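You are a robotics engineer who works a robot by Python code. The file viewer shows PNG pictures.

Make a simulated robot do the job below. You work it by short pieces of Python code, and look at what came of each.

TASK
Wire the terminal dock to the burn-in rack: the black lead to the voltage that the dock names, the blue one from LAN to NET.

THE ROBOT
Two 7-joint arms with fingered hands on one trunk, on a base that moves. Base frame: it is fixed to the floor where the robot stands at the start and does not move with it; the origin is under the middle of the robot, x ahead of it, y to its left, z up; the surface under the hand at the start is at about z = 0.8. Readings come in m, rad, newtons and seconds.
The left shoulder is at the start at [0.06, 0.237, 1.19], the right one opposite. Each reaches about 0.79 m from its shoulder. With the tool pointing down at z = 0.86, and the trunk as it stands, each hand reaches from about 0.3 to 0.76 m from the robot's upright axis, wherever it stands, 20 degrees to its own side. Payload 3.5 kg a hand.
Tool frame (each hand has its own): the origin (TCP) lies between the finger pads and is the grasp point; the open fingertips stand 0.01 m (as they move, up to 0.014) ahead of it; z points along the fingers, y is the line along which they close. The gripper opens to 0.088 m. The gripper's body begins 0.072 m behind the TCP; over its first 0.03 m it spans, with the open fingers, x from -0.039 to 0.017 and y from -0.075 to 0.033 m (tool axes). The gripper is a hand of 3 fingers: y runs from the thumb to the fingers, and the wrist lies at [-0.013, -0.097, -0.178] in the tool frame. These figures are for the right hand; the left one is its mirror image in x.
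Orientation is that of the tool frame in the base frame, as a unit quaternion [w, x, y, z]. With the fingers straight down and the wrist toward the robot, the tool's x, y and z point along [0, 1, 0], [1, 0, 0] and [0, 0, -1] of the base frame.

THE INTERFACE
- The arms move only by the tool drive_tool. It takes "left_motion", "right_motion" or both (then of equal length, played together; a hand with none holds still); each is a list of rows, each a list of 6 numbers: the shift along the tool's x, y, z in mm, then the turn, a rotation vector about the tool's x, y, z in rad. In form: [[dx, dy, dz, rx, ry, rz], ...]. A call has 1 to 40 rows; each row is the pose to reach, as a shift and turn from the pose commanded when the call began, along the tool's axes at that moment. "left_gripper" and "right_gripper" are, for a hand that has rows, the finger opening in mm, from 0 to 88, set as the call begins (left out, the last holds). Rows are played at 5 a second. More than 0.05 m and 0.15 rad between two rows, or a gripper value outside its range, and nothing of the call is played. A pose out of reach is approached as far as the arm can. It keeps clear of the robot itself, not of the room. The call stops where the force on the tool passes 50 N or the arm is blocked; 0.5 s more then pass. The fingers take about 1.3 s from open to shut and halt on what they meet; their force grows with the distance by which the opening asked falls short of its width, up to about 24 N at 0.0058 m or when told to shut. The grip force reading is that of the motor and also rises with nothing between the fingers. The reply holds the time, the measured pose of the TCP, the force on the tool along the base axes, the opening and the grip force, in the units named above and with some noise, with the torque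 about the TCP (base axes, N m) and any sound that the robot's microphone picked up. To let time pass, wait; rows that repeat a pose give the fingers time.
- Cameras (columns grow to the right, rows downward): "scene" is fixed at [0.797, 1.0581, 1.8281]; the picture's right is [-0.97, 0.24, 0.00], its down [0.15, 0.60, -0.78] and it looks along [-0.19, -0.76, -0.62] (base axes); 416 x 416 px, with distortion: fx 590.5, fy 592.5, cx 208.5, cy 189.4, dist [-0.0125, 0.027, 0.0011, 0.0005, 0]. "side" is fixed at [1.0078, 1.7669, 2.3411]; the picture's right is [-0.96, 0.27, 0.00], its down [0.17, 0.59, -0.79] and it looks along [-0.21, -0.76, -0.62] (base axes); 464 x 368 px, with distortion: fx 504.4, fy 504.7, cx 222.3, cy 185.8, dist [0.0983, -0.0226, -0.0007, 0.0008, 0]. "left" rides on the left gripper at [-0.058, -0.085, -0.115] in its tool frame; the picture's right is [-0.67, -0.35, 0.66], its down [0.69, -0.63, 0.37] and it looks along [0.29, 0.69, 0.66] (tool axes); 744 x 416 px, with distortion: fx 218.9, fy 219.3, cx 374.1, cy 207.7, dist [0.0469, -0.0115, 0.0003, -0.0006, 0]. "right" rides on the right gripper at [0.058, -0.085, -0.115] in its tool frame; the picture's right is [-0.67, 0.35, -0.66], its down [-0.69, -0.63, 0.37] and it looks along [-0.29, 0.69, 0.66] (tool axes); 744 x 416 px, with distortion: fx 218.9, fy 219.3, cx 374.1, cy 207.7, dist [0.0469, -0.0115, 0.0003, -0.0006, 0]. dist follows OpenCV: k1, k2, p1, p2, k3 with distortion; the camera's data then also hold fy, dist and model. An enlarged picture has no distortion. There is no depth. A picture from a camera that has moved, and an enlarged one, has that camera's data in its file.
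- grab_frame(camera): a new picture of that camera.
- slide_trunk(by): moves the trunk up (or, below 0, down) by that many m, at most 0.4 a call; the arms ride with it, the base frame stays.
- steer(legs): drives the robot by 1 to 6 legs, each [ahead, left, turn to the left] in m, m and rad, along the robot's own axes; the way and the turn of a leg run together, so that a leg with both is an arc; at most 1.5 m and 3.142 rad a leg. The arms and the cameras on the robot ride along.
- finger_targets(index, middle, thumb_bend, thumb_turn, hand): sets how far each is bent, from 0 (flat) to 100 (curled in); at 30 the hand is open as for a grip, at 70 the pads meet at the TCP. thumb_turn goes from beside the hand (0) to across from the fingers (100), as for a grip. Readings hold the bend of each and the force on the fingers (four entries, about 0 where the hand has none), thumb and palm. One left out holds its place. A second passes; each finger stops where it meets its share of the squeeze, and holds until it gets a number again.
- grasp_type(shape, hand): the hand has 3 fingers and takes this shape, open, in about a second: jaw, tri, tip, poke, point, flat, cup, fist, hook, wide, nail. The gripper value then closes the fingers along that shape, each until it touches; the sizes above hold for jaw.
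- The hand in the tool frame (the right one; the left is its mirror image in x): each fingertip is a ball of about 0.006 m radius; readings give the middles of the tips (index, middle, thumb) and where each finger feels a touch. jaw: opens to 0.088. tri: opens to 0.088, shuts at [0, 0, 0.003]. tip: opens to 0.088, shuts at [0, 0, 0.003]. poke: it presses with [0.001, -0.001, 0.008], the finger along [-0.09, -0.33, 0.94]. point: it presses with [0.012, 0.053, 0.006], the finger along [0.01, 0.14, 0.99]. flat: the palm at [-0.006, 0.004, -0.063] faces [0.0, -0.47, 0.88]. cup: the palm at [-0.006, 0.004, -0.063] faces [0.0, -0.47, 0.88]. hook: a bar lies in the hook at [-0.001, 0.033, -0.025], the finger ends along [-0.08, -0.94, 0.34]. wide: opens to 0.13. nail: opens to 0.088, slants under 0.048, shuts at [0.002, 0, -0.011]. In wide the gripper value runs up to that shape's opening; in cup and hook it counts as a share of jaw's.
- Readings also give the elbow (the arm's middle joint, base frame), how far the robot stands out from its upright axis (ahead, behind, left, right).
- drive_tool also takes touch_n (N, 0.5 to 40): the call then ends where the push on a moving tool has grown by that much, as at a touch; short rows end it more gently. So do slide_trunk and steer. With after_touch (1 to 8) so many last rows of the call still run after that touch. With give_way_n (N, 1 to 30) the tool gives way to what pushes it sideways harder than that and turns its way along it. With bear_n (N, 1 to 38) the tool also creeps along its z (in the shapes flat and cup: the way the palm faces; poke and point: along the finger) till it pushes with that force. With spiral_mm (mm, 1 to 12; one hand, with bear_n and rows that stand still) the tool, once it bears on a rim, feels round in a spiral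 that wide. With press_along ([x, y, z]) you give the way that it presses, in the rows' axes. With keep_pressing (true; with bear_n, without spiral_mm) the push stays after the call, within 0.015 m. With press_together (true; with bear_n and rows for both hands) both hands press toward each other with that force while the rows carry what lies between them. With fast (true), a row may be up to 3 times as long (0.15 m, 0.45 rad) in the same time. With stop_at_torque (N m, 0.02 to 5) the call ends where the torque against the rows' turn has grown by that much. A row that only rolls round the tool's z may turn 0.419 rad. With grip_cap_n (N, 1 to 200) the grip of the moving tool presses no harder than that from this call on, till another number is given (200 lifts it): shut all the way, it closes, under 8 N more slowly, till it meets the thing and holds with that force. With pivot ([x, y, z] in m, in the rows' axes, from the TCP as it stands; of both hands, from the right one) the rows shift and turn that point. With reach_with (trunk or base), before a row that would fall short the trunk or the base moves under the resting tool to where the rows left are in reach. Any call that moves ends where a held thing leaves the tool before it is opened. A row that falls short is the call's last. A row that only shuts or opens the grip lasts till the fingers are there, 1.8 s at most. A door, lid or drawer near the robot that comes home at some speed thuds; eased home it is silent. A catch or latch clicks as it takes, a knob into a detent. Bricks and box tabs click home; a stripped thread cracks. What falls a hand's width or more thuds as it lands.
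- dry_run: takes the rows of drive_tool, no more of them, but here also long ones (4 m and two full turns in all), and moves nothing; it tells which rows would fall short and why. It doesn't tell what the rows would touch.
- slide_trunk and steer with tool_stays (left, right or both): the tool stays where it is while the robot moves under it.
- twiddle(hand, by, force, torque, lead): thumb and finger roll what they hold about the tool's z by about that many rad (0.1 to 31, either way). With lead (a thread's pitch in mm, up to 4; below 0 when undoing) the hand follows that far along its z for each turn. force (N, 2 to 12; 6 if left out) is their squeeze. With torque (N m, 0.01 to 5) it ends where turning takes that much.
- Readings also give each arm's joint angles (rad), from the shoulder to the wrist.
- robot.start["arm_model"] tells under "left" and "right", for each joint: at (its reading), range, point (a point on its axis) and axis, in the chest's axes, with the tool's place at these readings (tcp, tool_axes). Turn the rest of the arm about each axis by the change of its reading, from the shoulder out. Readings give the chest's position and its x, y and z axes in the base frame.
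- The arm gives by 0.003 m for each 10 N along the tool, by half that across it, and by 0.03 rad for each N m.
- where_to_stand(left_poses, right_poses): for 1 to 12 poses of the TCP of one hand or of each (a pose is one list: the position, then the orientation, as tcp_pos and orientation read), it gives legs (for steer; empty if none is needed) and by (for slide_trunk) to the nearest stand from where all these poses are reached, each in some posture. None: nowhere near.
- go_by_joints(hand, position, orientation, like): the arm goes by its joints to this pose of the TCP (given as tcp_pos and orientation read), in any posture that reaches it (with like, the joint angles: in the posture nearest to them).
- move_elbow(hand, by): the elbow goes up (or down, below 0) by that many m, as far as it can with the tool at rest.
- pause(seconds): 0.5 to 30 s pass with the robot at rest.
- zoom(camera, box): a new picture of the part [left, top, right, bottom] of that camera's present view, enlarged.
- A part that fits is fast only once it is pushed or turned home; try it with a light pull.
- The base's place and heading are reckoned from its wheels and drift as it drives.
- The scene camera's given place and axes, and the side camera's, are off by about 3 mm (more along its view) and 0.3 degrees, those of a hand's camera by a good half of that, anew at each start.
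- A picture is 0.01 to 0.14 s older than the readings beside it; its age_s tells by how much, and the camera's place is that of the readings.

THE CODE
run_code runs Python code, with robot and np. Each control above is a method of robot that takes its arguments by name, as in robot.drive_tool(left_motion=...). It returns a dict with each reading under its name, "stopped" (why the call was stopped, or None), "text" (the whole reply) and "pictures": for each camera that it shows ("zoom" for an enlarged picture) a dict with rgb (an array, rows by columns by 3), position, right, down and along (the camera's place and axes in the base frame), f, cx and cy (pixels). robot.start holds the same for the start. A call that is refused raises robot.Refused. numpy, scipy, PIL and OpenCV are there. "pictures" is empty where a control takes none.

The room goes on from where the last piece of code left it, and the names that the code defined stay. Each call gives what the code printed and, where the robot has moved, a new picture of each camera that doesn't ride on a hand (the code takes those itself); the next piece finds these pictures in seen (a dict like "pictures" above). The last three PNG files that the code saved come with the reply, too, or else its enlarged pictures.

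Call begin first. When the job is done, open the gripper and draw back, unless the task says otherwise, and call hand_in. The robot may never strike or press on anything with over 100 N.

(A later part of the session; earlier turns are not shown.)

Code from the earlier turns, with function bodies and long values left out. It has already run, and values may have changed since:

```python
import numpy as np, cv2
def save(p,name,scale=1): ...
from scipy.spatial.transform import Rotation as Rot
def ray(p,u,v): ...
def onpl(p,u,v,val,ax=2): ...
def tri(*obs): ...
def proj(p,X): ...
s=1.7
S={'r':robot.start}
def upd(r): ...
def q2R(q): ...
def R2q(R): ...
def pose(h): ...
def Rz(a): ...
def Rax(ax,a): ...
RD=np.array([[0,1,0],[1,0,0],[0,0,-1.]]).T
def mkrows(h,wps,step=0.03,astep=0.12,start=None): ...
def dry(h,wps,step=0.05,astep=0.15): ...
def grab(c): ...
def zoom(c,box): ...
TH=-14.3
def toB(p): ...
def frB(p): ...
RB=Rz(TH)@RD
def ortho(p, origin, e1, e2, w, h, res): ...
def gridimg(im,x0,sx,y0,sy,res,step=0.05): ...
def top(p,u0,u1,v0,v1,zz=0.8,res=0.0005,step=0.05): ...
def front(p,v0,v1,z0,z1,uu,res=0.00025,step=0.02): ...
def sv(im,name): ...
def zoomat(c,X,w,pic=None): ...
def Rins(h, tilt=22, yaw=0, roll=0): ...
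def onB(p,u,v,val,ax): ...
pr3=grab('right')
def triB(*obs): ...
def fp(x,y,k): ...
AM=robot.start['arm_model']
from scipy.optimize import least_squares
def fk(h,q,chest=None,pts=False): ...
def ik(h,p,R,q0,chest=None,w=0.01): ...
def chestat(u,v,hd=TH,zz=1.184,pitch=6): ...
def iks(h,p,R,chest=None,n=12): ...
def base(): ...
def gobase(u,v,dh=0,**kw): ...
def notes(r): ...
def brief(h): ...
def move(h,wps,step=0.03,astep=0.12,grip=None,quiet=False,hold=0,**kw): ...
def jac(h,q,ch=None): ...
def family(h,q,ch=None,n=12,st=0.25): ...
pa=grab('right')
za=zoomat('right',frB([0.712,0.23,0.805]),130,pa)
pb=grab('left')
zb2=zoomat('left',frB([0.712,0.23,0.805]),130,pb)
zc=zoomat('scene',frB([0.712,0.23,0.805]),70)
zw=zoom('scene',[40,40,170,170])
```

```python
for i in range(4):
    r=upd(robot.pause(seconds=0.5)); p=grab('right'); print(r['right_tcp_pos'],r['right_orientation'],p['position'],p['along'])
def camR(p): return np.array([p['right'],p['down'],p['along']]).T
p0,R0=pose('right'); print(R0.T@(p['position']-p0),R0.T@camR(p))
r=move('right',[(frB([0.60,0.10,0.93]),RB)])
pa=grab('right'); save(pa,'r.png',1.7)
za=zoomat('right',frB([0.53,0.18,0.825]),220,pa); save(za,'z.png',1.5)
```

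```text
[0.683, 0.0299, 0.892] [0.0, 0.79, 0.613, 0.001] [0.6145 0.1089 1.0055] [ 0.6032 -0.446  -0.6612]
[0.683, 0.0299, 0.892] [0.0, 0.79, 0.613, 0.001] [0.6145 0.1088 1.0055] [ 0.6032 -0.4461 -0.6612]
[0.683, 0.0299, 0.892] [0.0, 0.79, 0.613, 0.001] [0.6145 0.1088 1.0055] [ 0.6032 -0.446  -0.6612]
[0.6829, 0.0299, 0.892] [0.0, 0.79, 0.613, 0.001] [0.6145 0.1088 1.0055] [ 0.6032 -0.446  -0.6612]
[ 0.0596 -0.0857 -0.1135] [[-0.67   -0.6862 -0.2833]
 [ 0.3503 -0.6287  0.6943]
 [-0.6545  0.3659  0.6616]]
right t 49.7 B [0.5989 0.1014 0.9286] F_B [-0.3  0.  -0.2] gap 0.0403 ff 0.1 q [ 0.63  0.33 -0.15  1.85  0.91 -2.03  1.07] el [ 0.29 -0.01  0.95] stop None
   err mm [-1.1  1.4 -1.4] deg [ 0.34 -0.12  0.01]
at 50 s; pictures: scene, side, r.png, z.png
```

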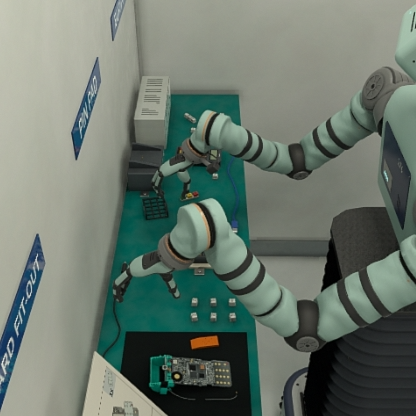

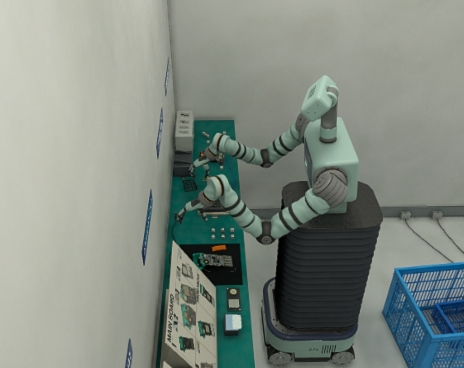

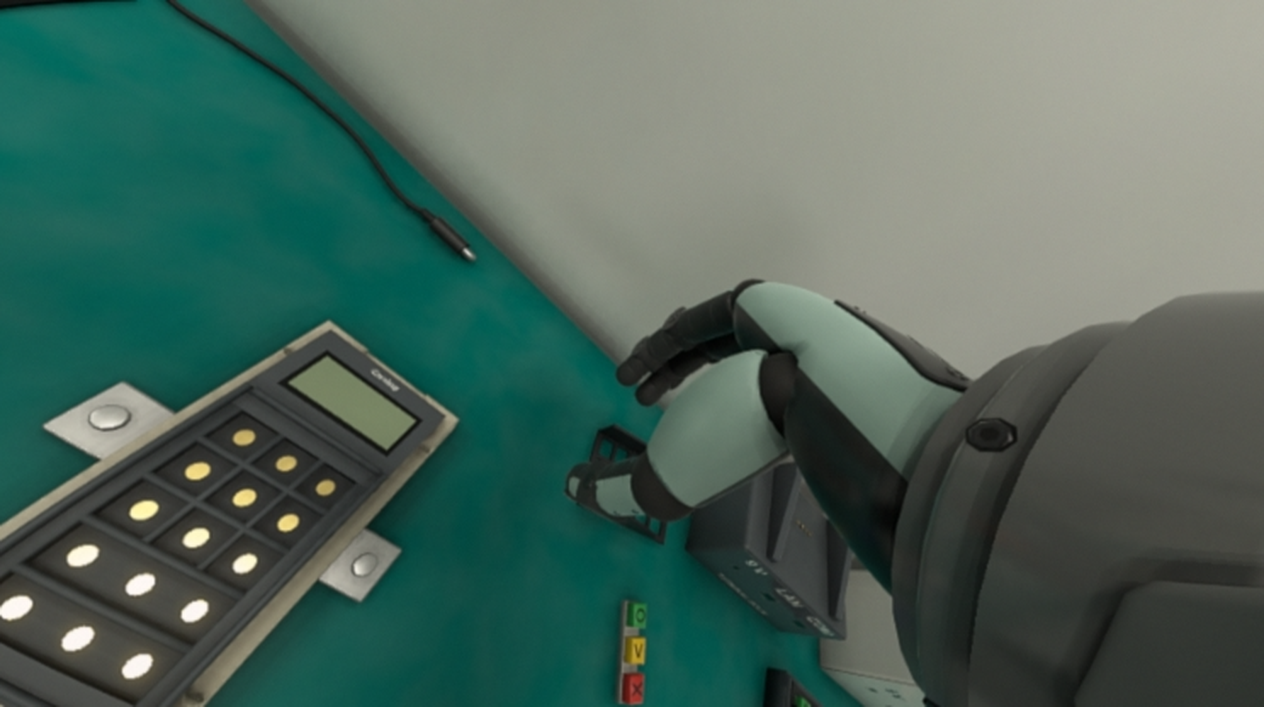

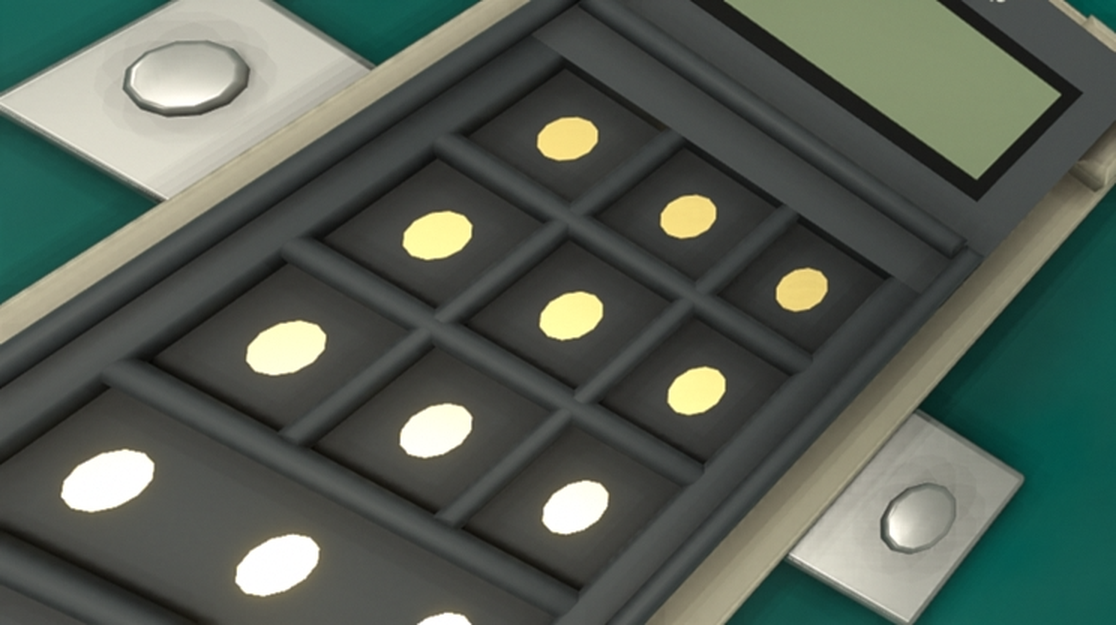

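```python
CAL={'right':[],'left':[]}
def shot(h,X,w):
    p=grab(h); zz=zoomat(h,X,w,p); zz['tool']=pose(h); zz['hand']=h; return zz
DC=np.array([0.525,0.18,0.82])
def Ry(yaw,roll=0,pitch=0): return Rz(TH)@Rax([1,0,0],roll)@Rax([0,1,0],pitch)@Rz(yaw)@RD
views=[([0.58,0.08,0.95],Ry(0)),([0.62,0.12,0.97],Ry(-20,0,15)),([0.62,0.14,0.95],Ry(30,0,0)),([0.62,0.20,0.95],Ry(60,0,0)),([0.60,0.20,0.95],Ry(90,-10,0)),([0.60,0.12,0.99],Ry(45,-20,10)),([0.60,0.05,0.93],Ry(10,15,-10))]
ims=[]
for P,R in views:
    r=move('right',[(frB(P),R)],hold=2,quiet=True)
    zz=shot('right',frB(DC),260); CAL['right'].append(zz)
    ims.append(top(zz,0.47,0.58,0.14,0.22,zz=0.82,res=0.0004,step=0.02))
brief('right')
sv(np.hstack(ims),'c.png')
```

```text
>> left_mean force: [0.49, 0.21, 0.08]
  >> right_mean force: [-0.39, -0.26, -0.08]
  >> left_mean force: [-0.49, 0.35, -0.04]
  >> right_mean force: [0.05, -0.08, 0.38]
  >> left_mean force: [0.3, -0.4, 0.24]
  >> right_mean force: [-0.14, 0.43, 0.06]
  >> left_mean force: [0.07, 0.1, 0.36]
  >> right_mean force: [-0.44, -0.63, -0.1]
  >> left_mean force: [-0.28, -0.12, -0.15]
  >> right_mean force: [-0.02, -0.23, 0.01]
  >> left_mean force: [-0.28, 0.17, 0.35]
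  >> right_mean force: [-0.25, -0.33, 0.24]
  >> left_mean force: [0.05, -0.43, 0.27]
  >> right_mean force: [-0.17, -0.5, 0.37]
right t 61.5 B [0.6003 0.0501 0.9309] F_B [ 0.5 -1.1 -0.6] gap 0.0403 ff 0.1 q [ 0.43  0.55 -0.02  1.88  1.09 -1.47  0.7 ] el [ 0.23 -0.09  0.95] stop None
at 61 s; pictures: scene, side, c.png
```

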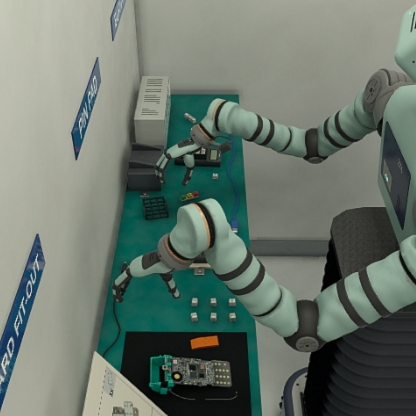

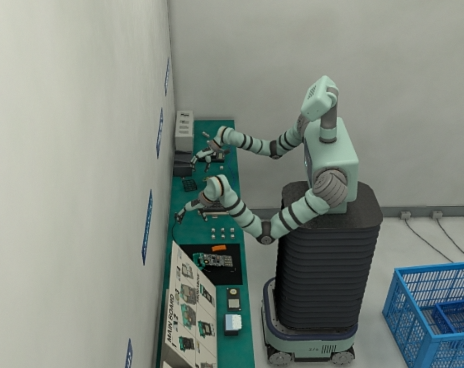

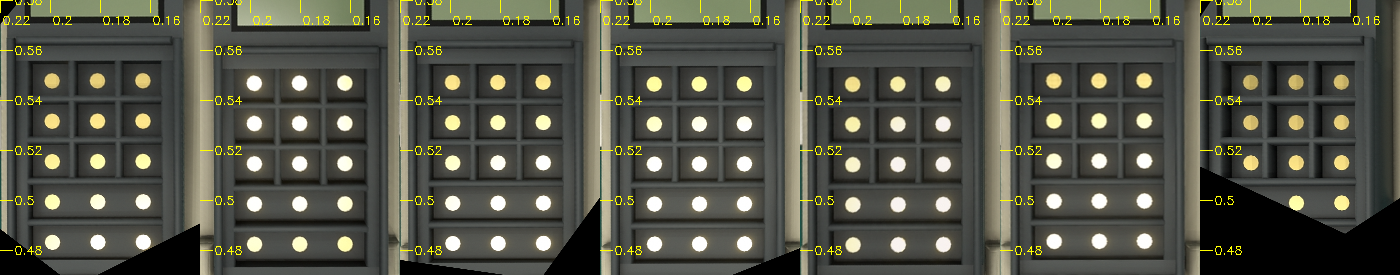

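```python
def notes(r):
    for l in r['text'].split('\n'):
        k=l.split(':')[0]
        if not any(k==a+b for a in ('left_','right_') for b in ('tcp_pos','orientation','ft_force','moment','finger_gap','finger_force','shape','bend','finger forces','fingertips','joint angles','elbow','mean force')) and k not in ('time','trunk travel left (down, up)','robot x, y, heading','stands out','chest position','chest axes') and 'joints allow' not in k: print('  >>',l)
r=move('right',[(frB([0.58,-0.08,1.02]),RB)],quiet=True)
views=[([0.60,0.30,0.95],Ry(0)),([0.63,0.27,0.97],Ry(15,0,15)),([0.62,0.24,0.95],Ry(-30,0,0)),([0.62,0.20,0.95],Ry(-60,0,0)),([0.60,0.19,0.95],Ry(-90,10,0)),([0.60,0.26,0.99],Ry(-45,20,10)),([0.60,0.30,0.93],Ry(-10,-15,-10))]
ims=[]
for P,R in views:
    r=move('left',[(frB(P),R)],hold=2,quiet=True,grip=40)
    zz=shot('left',frB(DC),260); CAL['left'].append(zz)
    ims.append(top(zz,0.47,0.58,0.14,0.22,zz=0.82,res=0.0004,step=0.02))
brief('left')
sv(np.hstack(ims),'c.png')
G=np.array([[0.5475-0.016*i,0.1985-0.018*j,0.82] for i in range(5) for j in range(3)])
def dots(zz):
    res=0.0002; im=ortho(zz,[0.58,0.22,0.82],[0,-1,0],[-1,0,0],0.08,0.11,res)
    m=(im[:,:,0]>150).astype(np.uint8); n,lab,st,ce=cv2.connectedComponentsWithStats(m); out={}
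    for i in range(1,n):
        if 560<st[i,4]<950 and abs(st[i,2]-st[i,3])<4:
            P=np.array([0.58-ce[i,1]*res,0.22-ce[i,0]*res,0.82]); d=np.linalg.norm(G-P,axis=1)
            if d.min()<0.006: out[int(d.argmin())]=P
    return out
OBS=[]
for h in CAL:
    for zz in CAL[h]:
        d=dots(zz); print(h,len(d),end='; ')
        for k_,P in d.items():
            dc=camR(zz).T@(frB(P)-zz['position']); OBS.append((h,zz,k_,dc/np.linalg.norm(dc)))
def resid(x):
    pts=x[12:].reshape(-1,3); out=[]
    for h,zz,k_,dc in OBS:
        o=0 if h=='right' else 6; Rc=camR(zz)
        pos=zz['position']+Rc@x[o:o+3]; d=Rc@Rot.from_rotvec(x[o+3:o+6]).apply(dc)
        w=pts[k_]-pos; out.append(w-d*(d@w))
    return np.r_[np.concatenate(out)*1000,x[0:3]*50,x[6:9]*50,x[3:6]*30,x[9:12]*30]
x0=np.r_[np.zeros(12),(G@Rz(TH).T).ravel()]
o=least_squares(resid,x0); print('\nrms',np.sqrt(np.mean(o.fun**2)),'before',np.sqrt(np.mean(resid(np.r_[np.zeros(12),o.x[12:]])**2)))
print(o.x[:12].reshape(4,3)*1000); print(o.x[12:].reshape(-1,3)@Rz(TH))
for h in CAL:
    for zz in CAL[h]: p0,R0=zz['tool']; print(h,R0.T@(zz['position']-p0))
```

```text
left t 77.5 B [0.6016 0.3    0.9296] F_B [ 1.   0.2 -0.9] gap 0.039 ff 0.1 q [ 0.92  0.5  -0.84  1.79  0.75 -1.44  1.55] el [0.35 0.62 1.01] stop None
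right 15; right 15; right 15; right 15; right 15; right 15; right 11; left 11; left 15; left 15; left 15; left 15; left 15; left 11; 
rms 0.24511369573510236 before 1.1121171483245131
[[-0.1512  4.2052  2.0766]
 [10.6734 -4.492   5.9499]
 [ 4.1961  0.5927  4.7559]
 [ 0.4329 -6.2013  4.9866]]
[[0.5471 0.1979 0.8208]
 [0.5471 0.18   0.8207]
 [0.5471 0.1621 0.8208]
 [0.5312 0.1979 0.8205]
 [0.5312 0.18   0.8205]
 [0.5312 0.1621 0.8205]
 [0.5152 0.1979 0.8202]
 [0.5153 0.18   0.8202]
 [0.5153 0.162  0.8201]
 [0.4993 0.1979 0.82  ]
 [0.4993 0.18   0.8199]
 [0.4993 0.162  0.8198]
 [0.4832 0.198  0.8193]
 [0.4832 0.18   0.8193]
 [0.4833 0.162  0.8194]]
right [ 0.0572 -0.0852 -0.1161]
right [ 0.0577 -0.0848 -0.1156]
right [ 0.0565 -0.086  -0.1148]
right [ 0.0589 -0.0865 -0.1147]
right [ 0.0577 -0.0849 -0.1146]
right [ 0.057  -0.0843 -0.1146]
right [ 0.0581 -0.0864 -0.1144]
left [-0.0587 -0.0845 -0.1162]
left [-0.0582 -0.0853 -0.1141]
left [-0.0567 -0.0848 -0.116 ]
left [-0.0585 -0.0852 -0.1166]
left [-0.0561 -0.0843 -0.1161]
left [-0.0571 -0.0849 -0.1161]
left [-0.0571 -0.0855 -0.1151]
at 78 s; pictures: scene, side, c.png
```

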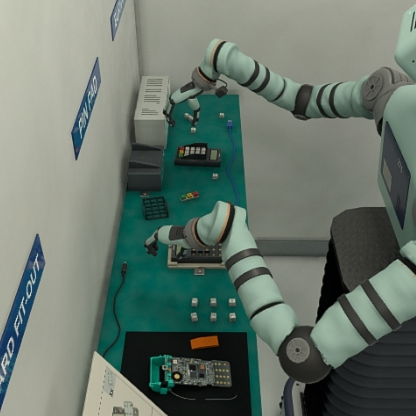

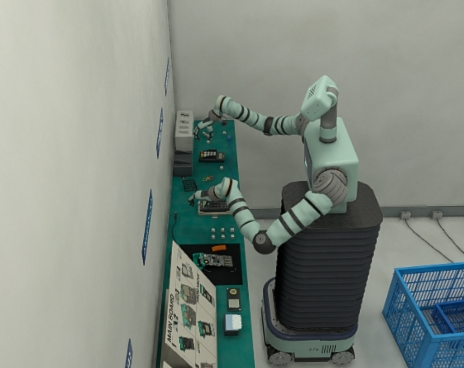

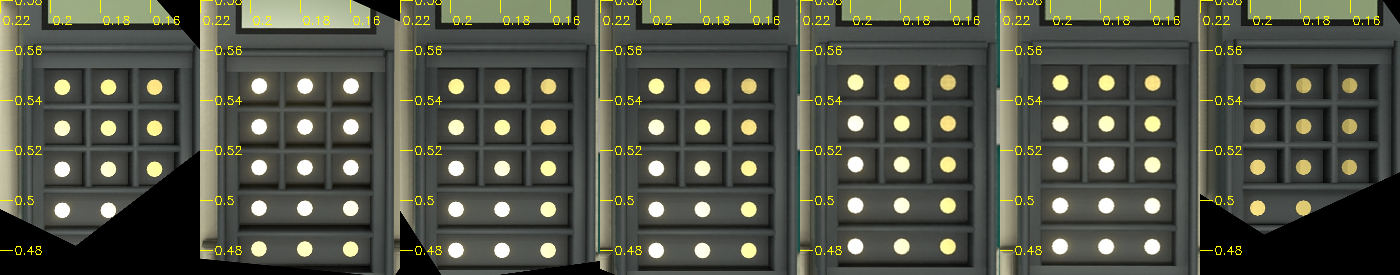

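```python
NOM={}
for h in CAL:
    NOM[h]=(np.mean([zz['tool'][1].T@(zz['position']-zz['tool'][0]) for zz in CAL[h]],0),Rot.from_matrix([zz['tool'][1].T@camR(zz) for zz in CAL[h]]).mean().as_matrix())
    print(h,NOM[h][0]); print(np.array([np.degrees(Rot.from_matrix(NOM[h][1].T@zz['tool'][1].T@camR(zz)).as_rotvec()) for zz in CAL[h]]).round(2).tolist())
def mk(mode,wp,wr):
    def resid(x):
        pts=x[12:].reshape(-1,3); out=[]
        for h,zz,k_,dc in OBS:
            o=0 if h=='right' else 6
            if mode=='cam': Rc=camR(zz); pc=zz['position']
            else: Rc=zz['tool'][1]@NOM[h][1]; pc=zz['tool'][0]+zz['tool'][1]@NOM[h][0]
            pos=pc+Rc@x[o:o+3]; d=Rc@(dc+np.cross(x[o+3:o+6],dc)); d/=np.linalg.norm(d)
            w=pts[k_]-pos; out.append(w-d*(d@w))
        return np.r_[np.concatenate(out)*1000,x[0:3]*wp,x[6:9]*wp,x[3:6]*wr,x[9:12]*wr]
    return resid
FIT={}
for mode in ('cam','tool'):
  for wp,wr in ((50,30),(500,280)):
    o=least_squares(mk(mode,wp,wr),x0); FIT[mode,wp]=o.x
    print(mode,wp,'rms',np.sqrt(np.mean(o.fun[:-12]**2)).round(3),(o.x[:12]*1000).round(1),(o.x[12:].reshape(-1,3)@Rz(TH))[[0,14]].ravel())
```

```text
right [ 0.0576 -0.0854 -0.115 ]
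[[0.08, -0.08, -0.04], [-0.06, 0.01, 0.03], [-0.01, -0.02, 0.0], [-0.1, 0.1, -0.07], [0.05, -0.03, -0.03], [0.03, -0.03, 0.11], [0.01, 0.05, -0.0]]
left [-0.0575 -0.0849 -0.1157]
[[-0.05, -0.1, -0.0], [0.01, -0.12, -0.03], [0.01, 0.11, -0.07], [0.04, -0.0, -0.1], [-0.04, -0.01, 0.03], [0.15, -0.08, 0.18], [-0.12, 0.21, -0.01]]
cam 50 rms 0.246 [-0.1  4.2  2.1 10.6 -4.6  6.   4.2  0.6  4.8  0.4 -6.1  5. ] [0.5471 0.1979 0.8208 0.4833 0.162  0.8194]
cam 500 rms 0.263 [-0.5  1.6  1.3  4.2 -1.9 -0.9  2.4  0.2  4.9 -1.1 -0.9  3.5] [0.547  0.1979 0.8213 0.4833 0.1619 0.8207]
tool 50 rms 0.388 [  2.4   2.   -1.4   5.1  -1.5  10.1   3.9  -2.9   2.5 -11.9 -12.8   9.4] [0.5473 0.1987 0.8238 0.4836 0.1629 0.8235]
tool 500 rms 0.408 [ 1.5  0.5 -1.6  2.4  0.9  3.5  1.7 -0.6  3.6 -6.4 -3.5  1.5] [0.5472 0.1987 0.8235 0.4835 0.1627 0.8236]
at 78 s; pictures: none, as the robot has not moved
```

```python
CX={'right':FIT['cam',500][0:6],'left':FIT['cam',500][6:12]}
def fix(p,h):
    if h not in CX or p.get('fixed'): return p
    p=dict(p); Rc=camR(p); U_,_,Vt=np.linalg.svd(Rc); Rc=U_@Vt
    Rt=Rc@NOM[h][1].T; p['tool']=(p['position']-Rt@NOM[h][0],Rt)
    p['position']=p['position']+Rc@CX[h][:3]; Rc=Rc@Rot.from_rotvec(CX[h][3:]).as_matrix()
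    p['right'],p['down'],p['along']=Rc.T; p['fixed']=True; return p
def grab(c): return fix(robot.grab_frame(camera=c)['pictures'][c],c)
def zoom(c,box): return fix(robot.zoom(camera=c,box=[int(b) for b in box])['pictures']['zoom'],c)
def tp(h): return grab(h)['tool']
_pose=pose
def mv(h,wps,step=0.03,astep=0.12,grip=None,hold=1,quiet=False,**kw):
    # like move, with the start and the result taken from the camera's pose; positions in the bench frame
    wps=[(frB(p),R) for p,R in wps]
    rows=mkrows(h,wps,step,astep,start=tp(h)); rows+=[rows[-1]]*hold
    a={h+'_motion':rows}
    if grip is not None: a[h+'_gripper']=grip
    r=upd(robot.drive_tool(**a,**kw)); p,R=tp(h); Rt=[w[1] for w in wps if w[1] is not None]
    if not quiet:
        F=r.get(h+'_mean force',r[h+'_ft_force'])
        print(h,'t',r['time'],'B',toB(p),'err',(toB(p-wps[-1][0])*1000).round(1),np.degrees(toB(Rot.from_matrix(R@Rt[-1].T).as_rotvec())).round(2) if Rt else '','F',toB(F).round(1),'gap',r[h+'_finger_gap'],'ff',r[h+'_finger_force'],'stop',r['stopped'])
    notes(r); return r
r=mv('left',[([0.60,0.45,0.97],Ry(0))])
r=mv('right',[([0.62,0.15,0.95],Ry(0)),([0.68,0.23,0.86],Ry(0,0,-10))],grip=24)
za=zoomat('right',frB([0.712,0.23,0.805]),130)
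zb2=zoomat('left',frB([0.712,0.23,0.805]),130)
sv(np.hstack([top(p,0.66,0.78,0.18,0.28,zz=0.8055,res=0.0002,step=0.01) for p in (za,zb2)]),'p.png')
print(S['r']['right_fingertips'])
```

```text
left t 79.7 B [0.5992 0.45   0.9716] err [-0.8 -0.   1.6] [-0.17 -0.02  0.09] F [-0.  -0.2  0.2] gap 0.039 ff 0.1 stop None
right t 83.8 B [0.6798 0.2279 0.8579] err [-0.2 -2.1 -2.1] [-0.28  0.13  0.02] F [-0.1 -0.   0.2] gap 0.0224 ff 0.1 stop None
[[0.0052, 0.0185, 0.0039], [-0.008, 0.0177, 0.0026], [-0.0002, -0.0189, 0.0029]]
at 84 s; pictures: scene, side, p.png
```

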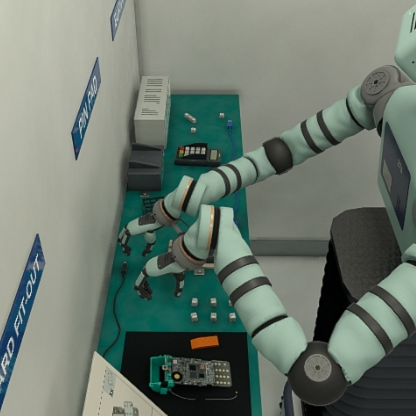

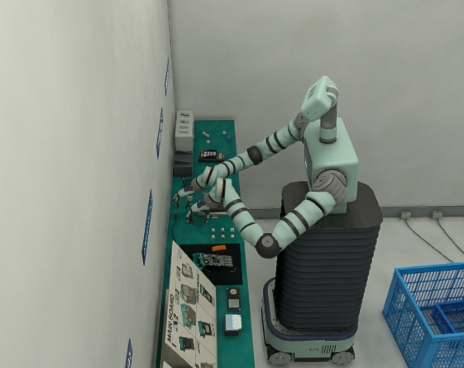

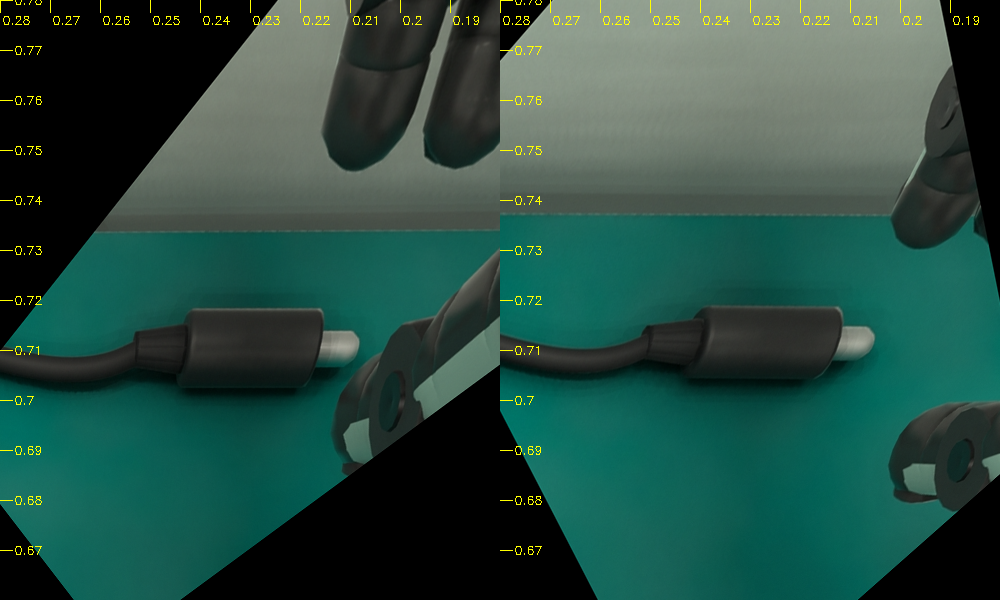

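```python
R1=Ry(0,0,-11)
r=mv('right',[([0.7095,0.232,0.84],R1)],step=0.01,touch_n=3)
r=mv('right',[([0.7095,0.232,0.82],R1)],step=0.005,touch_n=3)
za=zoomat('right',frB([0.712,0.23,0.805]),130); save(za,'a.png',1.3)
zb2=zoomat('left',frB([0.712,0.23,0.825]),130); save(zb2,'b.png',1.3)
zc=zoomat('scene',frB([0.712,0.23,0.83]),70); save(zc,'c.png',1.5)
```

```text
right t 85.9 B [0.7094 0.2316 0.8423] err [-0.1 -0.4  2.3] [ 0.12 -0.13 -0.02] F [ 0.1 -0.4  0.4] gap 0.0224 ff 0.0 stop None
right t 87.2 B [0.7103 0.2326 0.8199] err [ 0.8  0.6 -0.1] [ 0.12 -0.1  -0.04] F [-0.2 -0.6 -0.9] gap 0.0224 ff 0.1 stop None
at 87 s; pictures: scene, side, a.png, b.png, c.png
```

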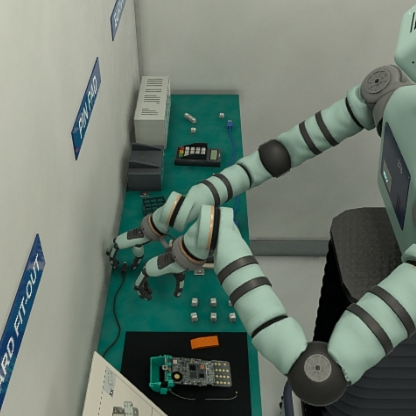

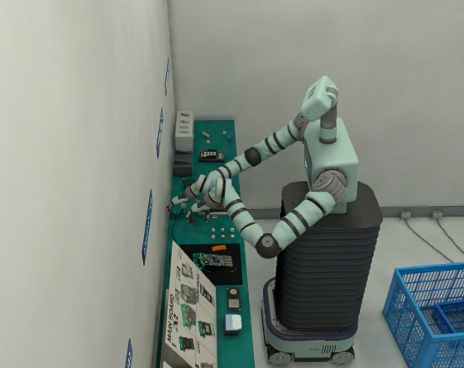

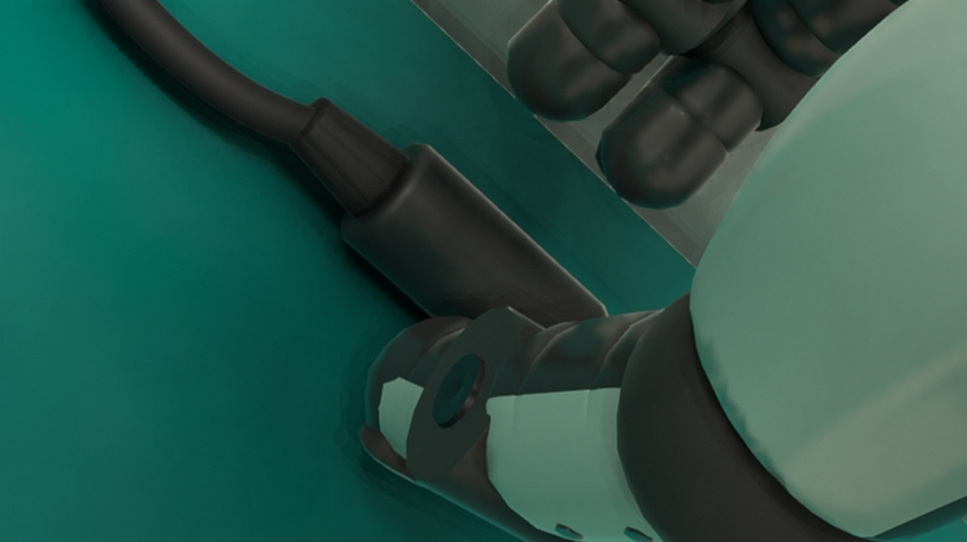

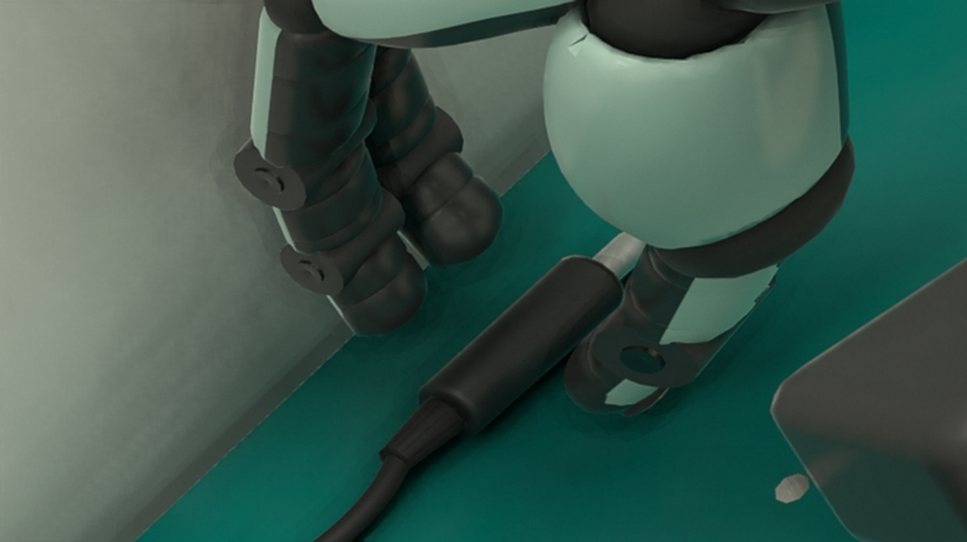

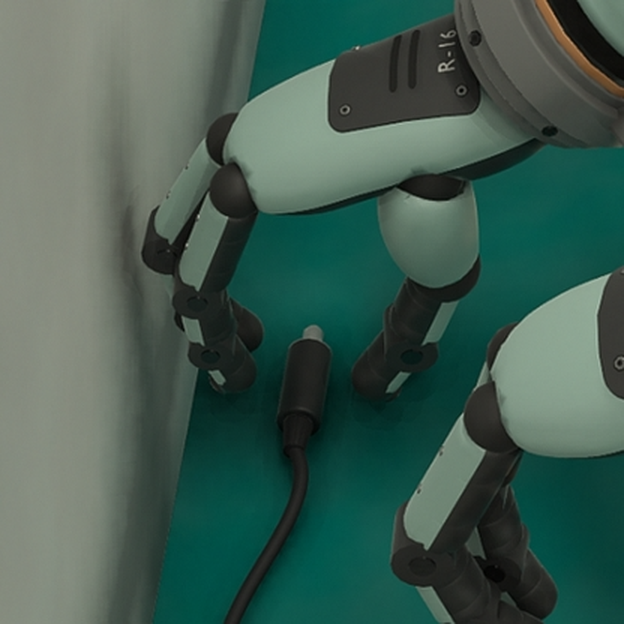

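```python
r=mv('right',[([0.7100,0.2325,0.806],R1)],step=0.002,touch_n=2)
print(r['right_finger forces'],r['right_fingertips'])
def rel(h,d,n=1,hold=1,grip=None,quiet=False,rot=None,**kw):
    # shift by d (bench frame, m) from the commanded pose; rot: rotation vector in the bench frame, degrees
    p,R=pose(h); dt=R.T@frB(d)*1000; rv=np.zeros(3) if rot is None else R.T@frB(np.radians(rot))
    rows=[[float(x) for x in np.r_[dt,rv]*(i+1)/n] for i in range(n)]; rows+=[rows[-1]]*hold
    a={h+'_motion':rows}
    if grip is not None: a[h+'_gripper']=grip
    r=upd(robot.drive_tool(**a,**kw)); p,R=tp(h); F=r.get(h+'_mean force',r[h+'_ft_force'])
    if not quiet: print(h,'t',r['time'],'B',toB(p),'F',toB(F).round(1),'gap',r[h+'_finger_gap'],'ff',r[h+'_finger_force'],r[h+'_finger forces'],'stop',r['stopped'])
    notes(r); return r
r=rel('right',[0,0,0],hold=3)
```

```text
right t 88.7 B [0.7094 0.2327 0.8147] err [-0.6  0.2  8.7] [ 0.19 -0.08  0.05] F [0.2 0.  1.2] gap 0.0229 ff 0.1 stop stopped in row 5 (right hand): the force on the tool changed by as much as was asked; the commanded pose now lies on the row's line, as far along as the tool got
  >> stopped in row 5 (right hand): the force on the tool changed by as much as was asked; the commanded pose now lies on the row's line, as far along as the tool got
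[0.0, 0.0, 0.0, 0.0, 0.1, 0.0] [[0.0052, 0.0185, 0.0039], [-0.008, 0.0177, 0.0026], [-0.0002, -0.0189, 0.0029]]
right t 89.5 B [0.7093 0.2327 0.8147] F [-0.3  0.3 -0.2] gap 0.0229 ff 0.0 [0.0, 0.1, 0.0, 0.0, 0.2, 0.0] stop None
at 90 s; pictures: scene, side
```

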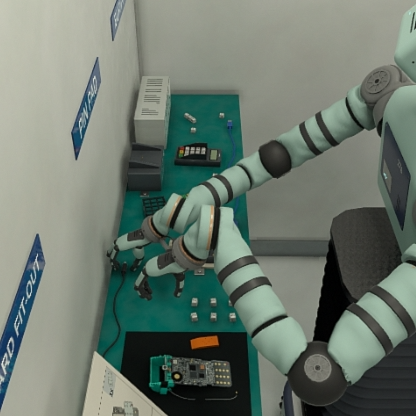

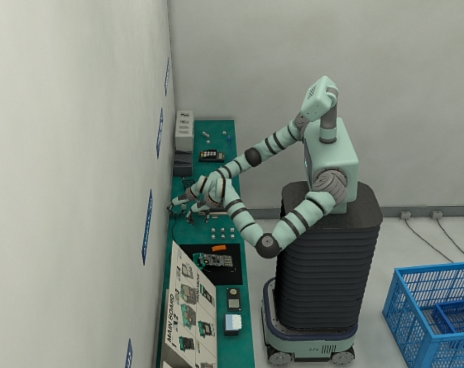

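```python
r=rel('right',[0,0,-0.001],hold=3)
r=rel('right',[0,0,0],hold=8,grip=0,grip_cap_n=8)
print(r['right_fingertips'])
za=zoomat('right',frB([0.712,0.23,0.805]),130); save(za,'a.png',1.3)
zb2=zoomat('left',frB([0.712,0.23,0.815]),125); save(zb2,'b.png',1.3)
zc=zoomat('scene',frB([0.712,0.23,0.83]),70); save(zc,'c.png',1.5)
```

```text
right t 90.4 B [0.7094 0.2331 0.8146] F [-0.1 -0.5  1.6] gap 0.0229 ff 0.0 [0.1, 0.0, 0.1, 0.0, 1.6, 0.1] stop None
  >> right_touch: [-, -, [0.0034, -0.0221, 0.0098]]
right t 93.2 B [0.7096 0.2332 0.8143] F [0.6 0.  0.9] gap 0.0054 ff 4.4 [4.1, 1.2, 0.1, 0.1, 4.0, 0.1] stop None
  >> right_touch: [[0.0049, 0.0055, 0.0044], [-0.0096, 0.0048, 0.0057], [0.0, -0.0049, 0.0052]]
[[0.0052, 0.0075, 0.0035], [-0.0093, 0.0089, 0.0033], [-0.0002, -0.0096, 0.0025]]
at 93 s; pictures: scene, side, a.png, b.png, c.png
```

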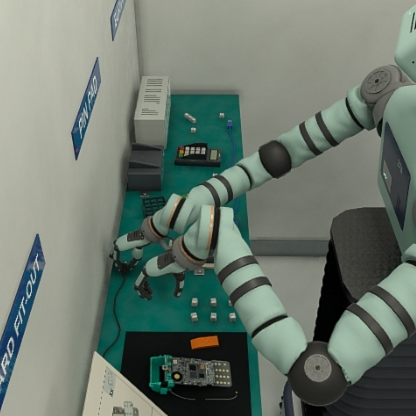

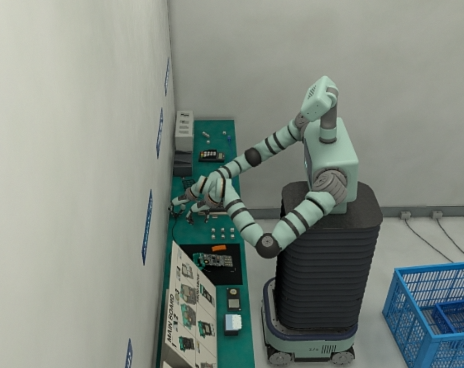

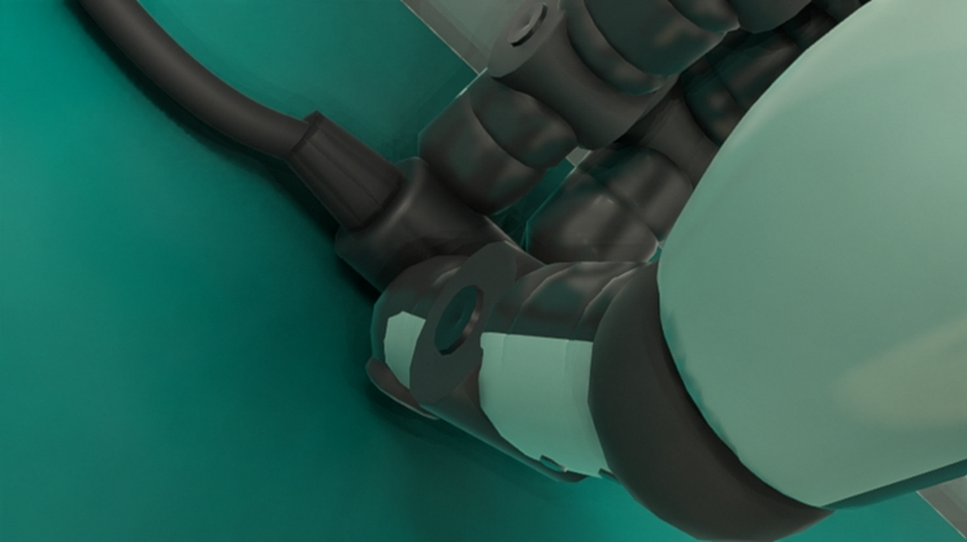

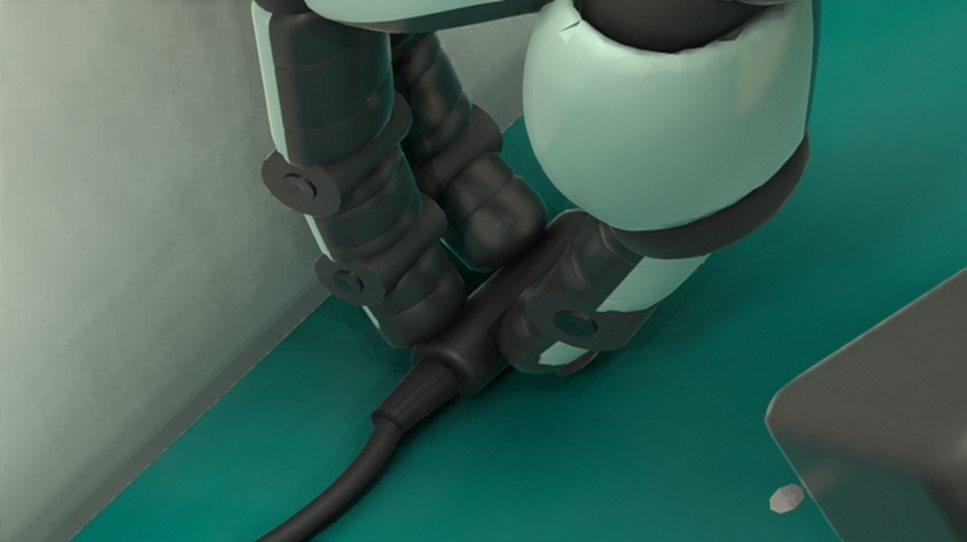

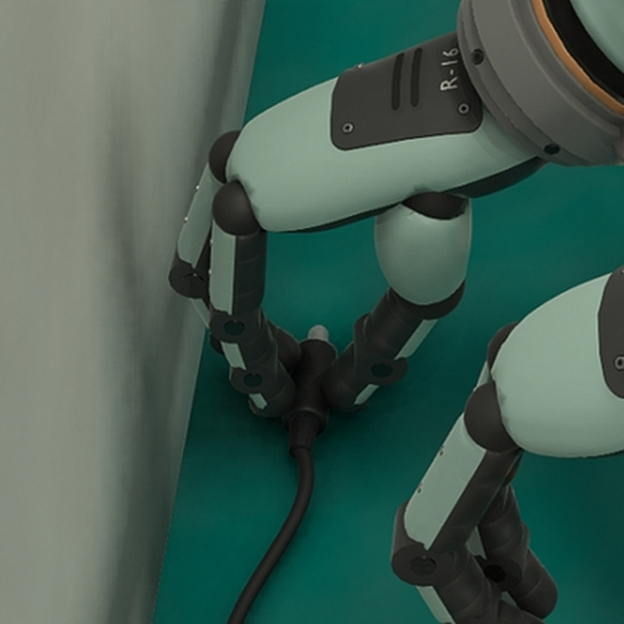

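```python
r=rel('right',[0,0,0.012],n=4,hold=2)
print(r['right_fingertips'])
za=zoomat('right',frB([0.712,0.23,0.815]),130); save(za,'a.png',1.3)
zb2=zoomat('left',frB([0.712,0.23,0.815]),125); save(zb2,'b.png',1.3)
```

```text
right t 94.5 B [0.7096 0.233  0.8241] F [ 0.1 -0.1 -0.4] gap 0.0053 ff 5.0 [3.1, 1.0, 0.0, 0.0, 4.1, 0.0] stop None
  >> right_touch: [[0.0054, 0.0045, 0.0045], [-0.0088, 0.003, 0.0053], [-0.0007, -0.006, 0.0051]]
[[0.0052, 0.0075, 0.0035], [-0.0093, 0.0089, 0.0033], [-0.0002, -0.0096, 0.0025]]
at 95 s; pictures: scene, side, a.png, b.png
```

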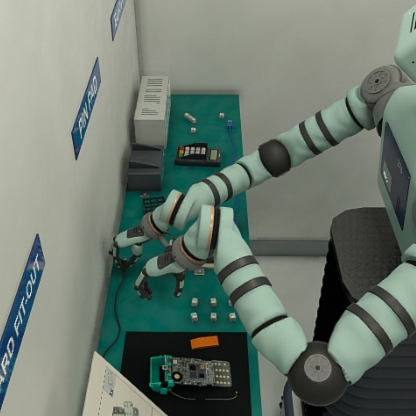

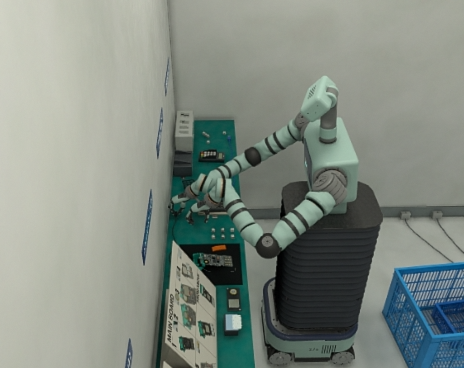

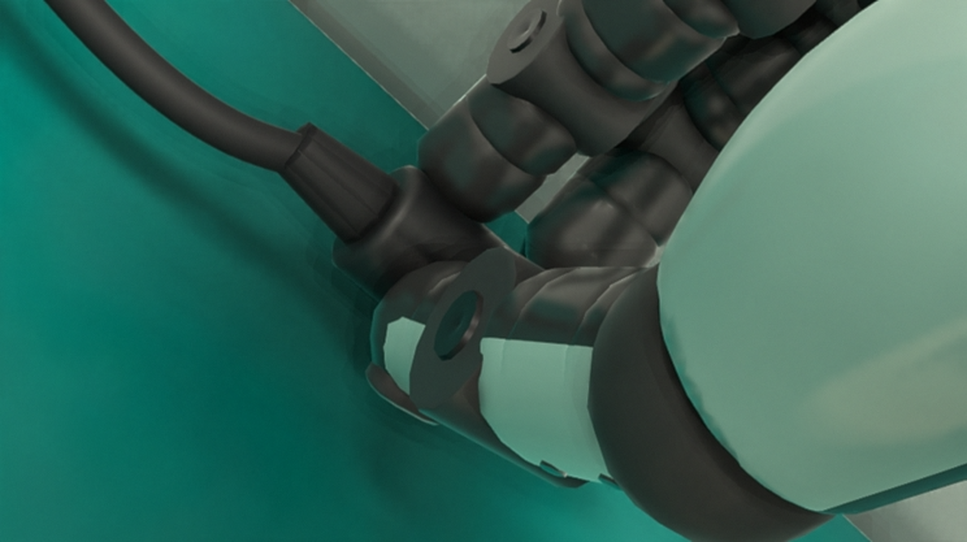

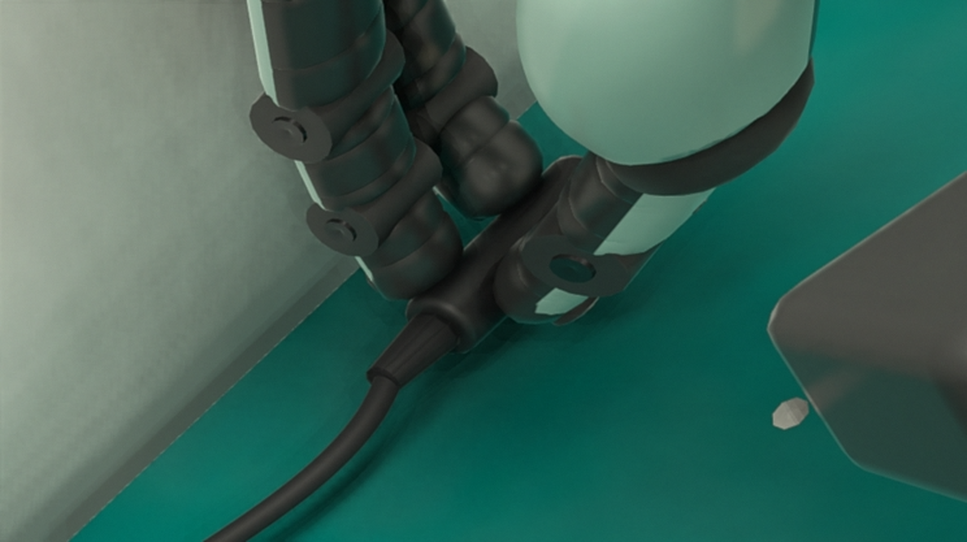

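```python
r=mv('right',[([0.676,0.205,0.824],R1)],step=0.006)
r=mv('right',[([0.676,0.205,0.8148],R1)],step=0.002,touch_n=3,hold=2)
r=rel('right',[0,0,0.001],hold=4,grip=20)
r=rel('right',[0,0,0.03],n=5,hold=2)
za=zoomat('right',frB([0.676,0.205,0.805]),130)
zb2=zoomat('left',frB([0.676,0.205,0.805]),130)
sv(np.hstack([top(p,0.62,0.74,0.16,0.26,zz=0.806,res=0.0002,step=0.01) for p in (za,zb2)]),'p.png')
```

```text
right t 96.0 B [0.6922 0.2188 0.8254] err [16.2 13.8  1.4] [-0.37  0.12 -0.07] F [ 0.  -0.1  0.3] gap 0.0 ff 5.1 stop stopped in row 6 (right hand): the held thing left the tool; the commanded pose is now the measured one
  >> stopped in row 6 (right hand): the held thing left the tool; the commanded pose is now the measured one
right t 99.3 B [0.6769 0.2058 0.815 ] err [0.9 0.8 0.2] [0.14 0.05 0.03] F [ 0.2  0.3 -0.3] gap 0.0 ff 7.5 stop None
right t 100.5 B [0.6756 0.2046 0.816 ] F [-0.1 -0.3  0.2] gap 0.0208 ff 0.1 [0.2, 0.0, 0.1, 0.1, 0.1, 0.0] stop None
right t 102.0 B [0.6759 0.2037 0.8465] F [-0.2  0.   0.1] gap 0.0214 ff 0.1 [0.0, 0.0, 0.0, 0.0, 0.1, 0.0] stop None
at 102 s; pictures: scene, side, p.png
```

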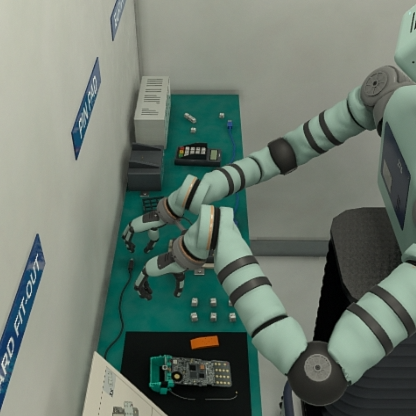

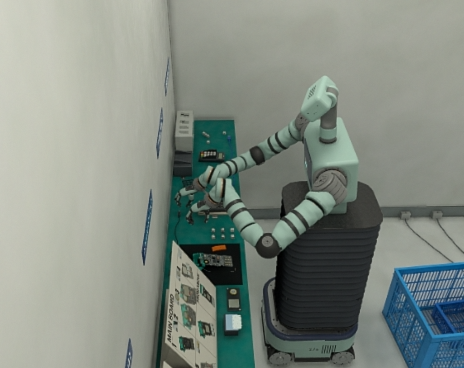

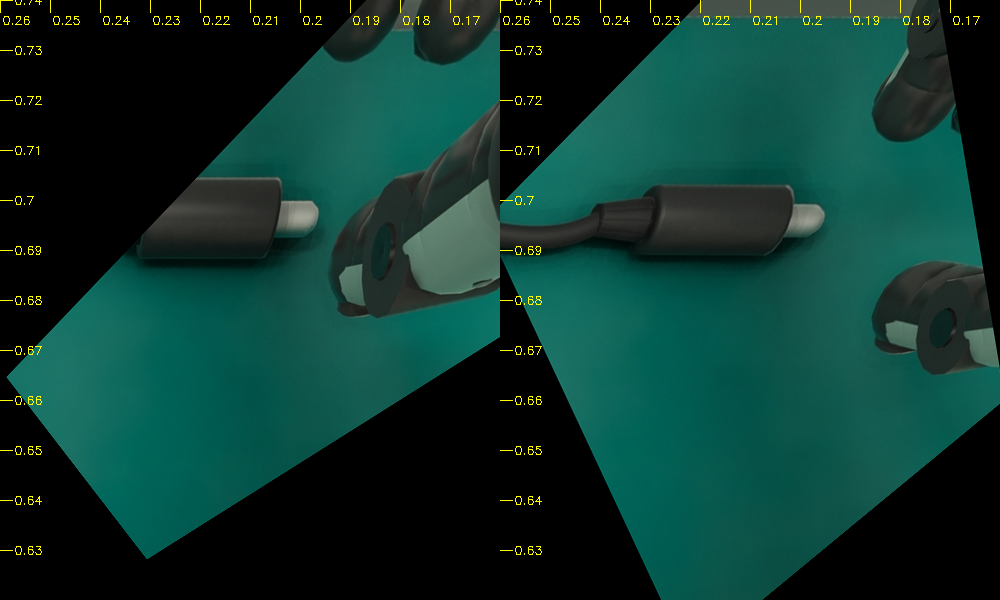

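```python
r=rel('right',[-0.02,0,0.01],n=2)
r=upd(robot.grasp_type(shape='tri',hand='right'))
r=rel('right',[0,0,0],hold=6,grip=19)
R2=Ry(0,-4,0)
r=mv('right',[([0.6962,0.2195,0.85],R2)],step=0.015)
r=mv('right',[([0.6962,0.2195,0.822],R2)],step=0.006,hold=2)
r=mv('right',[([0.6962,0.2195,0.817],R2)],step=0.003,hold=2)
print(r['right_fingertips'])
za=zoomat('right',frB([0.696,0.22,0.81]),130); save(za,'a.png',1.3)
zb2=zoomat('left',frB([0.696,0.22,0.815]),125); save(zb2,'b.png',1.3)
zc=zoomat('scene',frB([0.696,0.22,0.83]),70); save(zc,'c.png',1.5)
```

```text
right t 103.1 B [0.6561 0.2042 0.8561] F [0.4 0.2 0.8] gap 0.0214 ff 0.2 [0.0, 0.0, 0.1, 0.1, 0.0, 0.1] stop None
right t 106.7 B [0.6559 0.2038 0.8565] F [-0.1 -0.1  0. ] gap 0.0198 ff 0.0 [0.0, 0.1, 0.0, 0.0, 0.0, 0.0] stop None
right t 107.9 B [0.6965 0.2187 0.8506] err [ 0.3 -0.8  0.6] [-0.37 -0.25  0.03] F [ 0.2 -0.1 -0.4] gap 0.0198 ff 0.0 stop None
right t 109.3 B [0.6962 0.2204 0.8206] err [-0.   0.9 -1.4] [ 0.1  -0.25 -0.13] F [ 0.4  0.  -0.6] gap 0.0198 ff 0.0 stop None
right t 110.2 B [0.6959 0.2208 0.8178] err [-0.3  1.3  0.8] [ 0.13  0.38 -0.16] F [-0.3 -0.3  0.3] gap 0.0198 ff 0.2 stop None
[[0.0072, 0.0152, 0.0023], [-0.0068, 0.0147, 0.0024], [-0.0002, -0.0165, 0.0015]]
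at 110 s; pictures: scene, side, a.png, b.png, c.png
```

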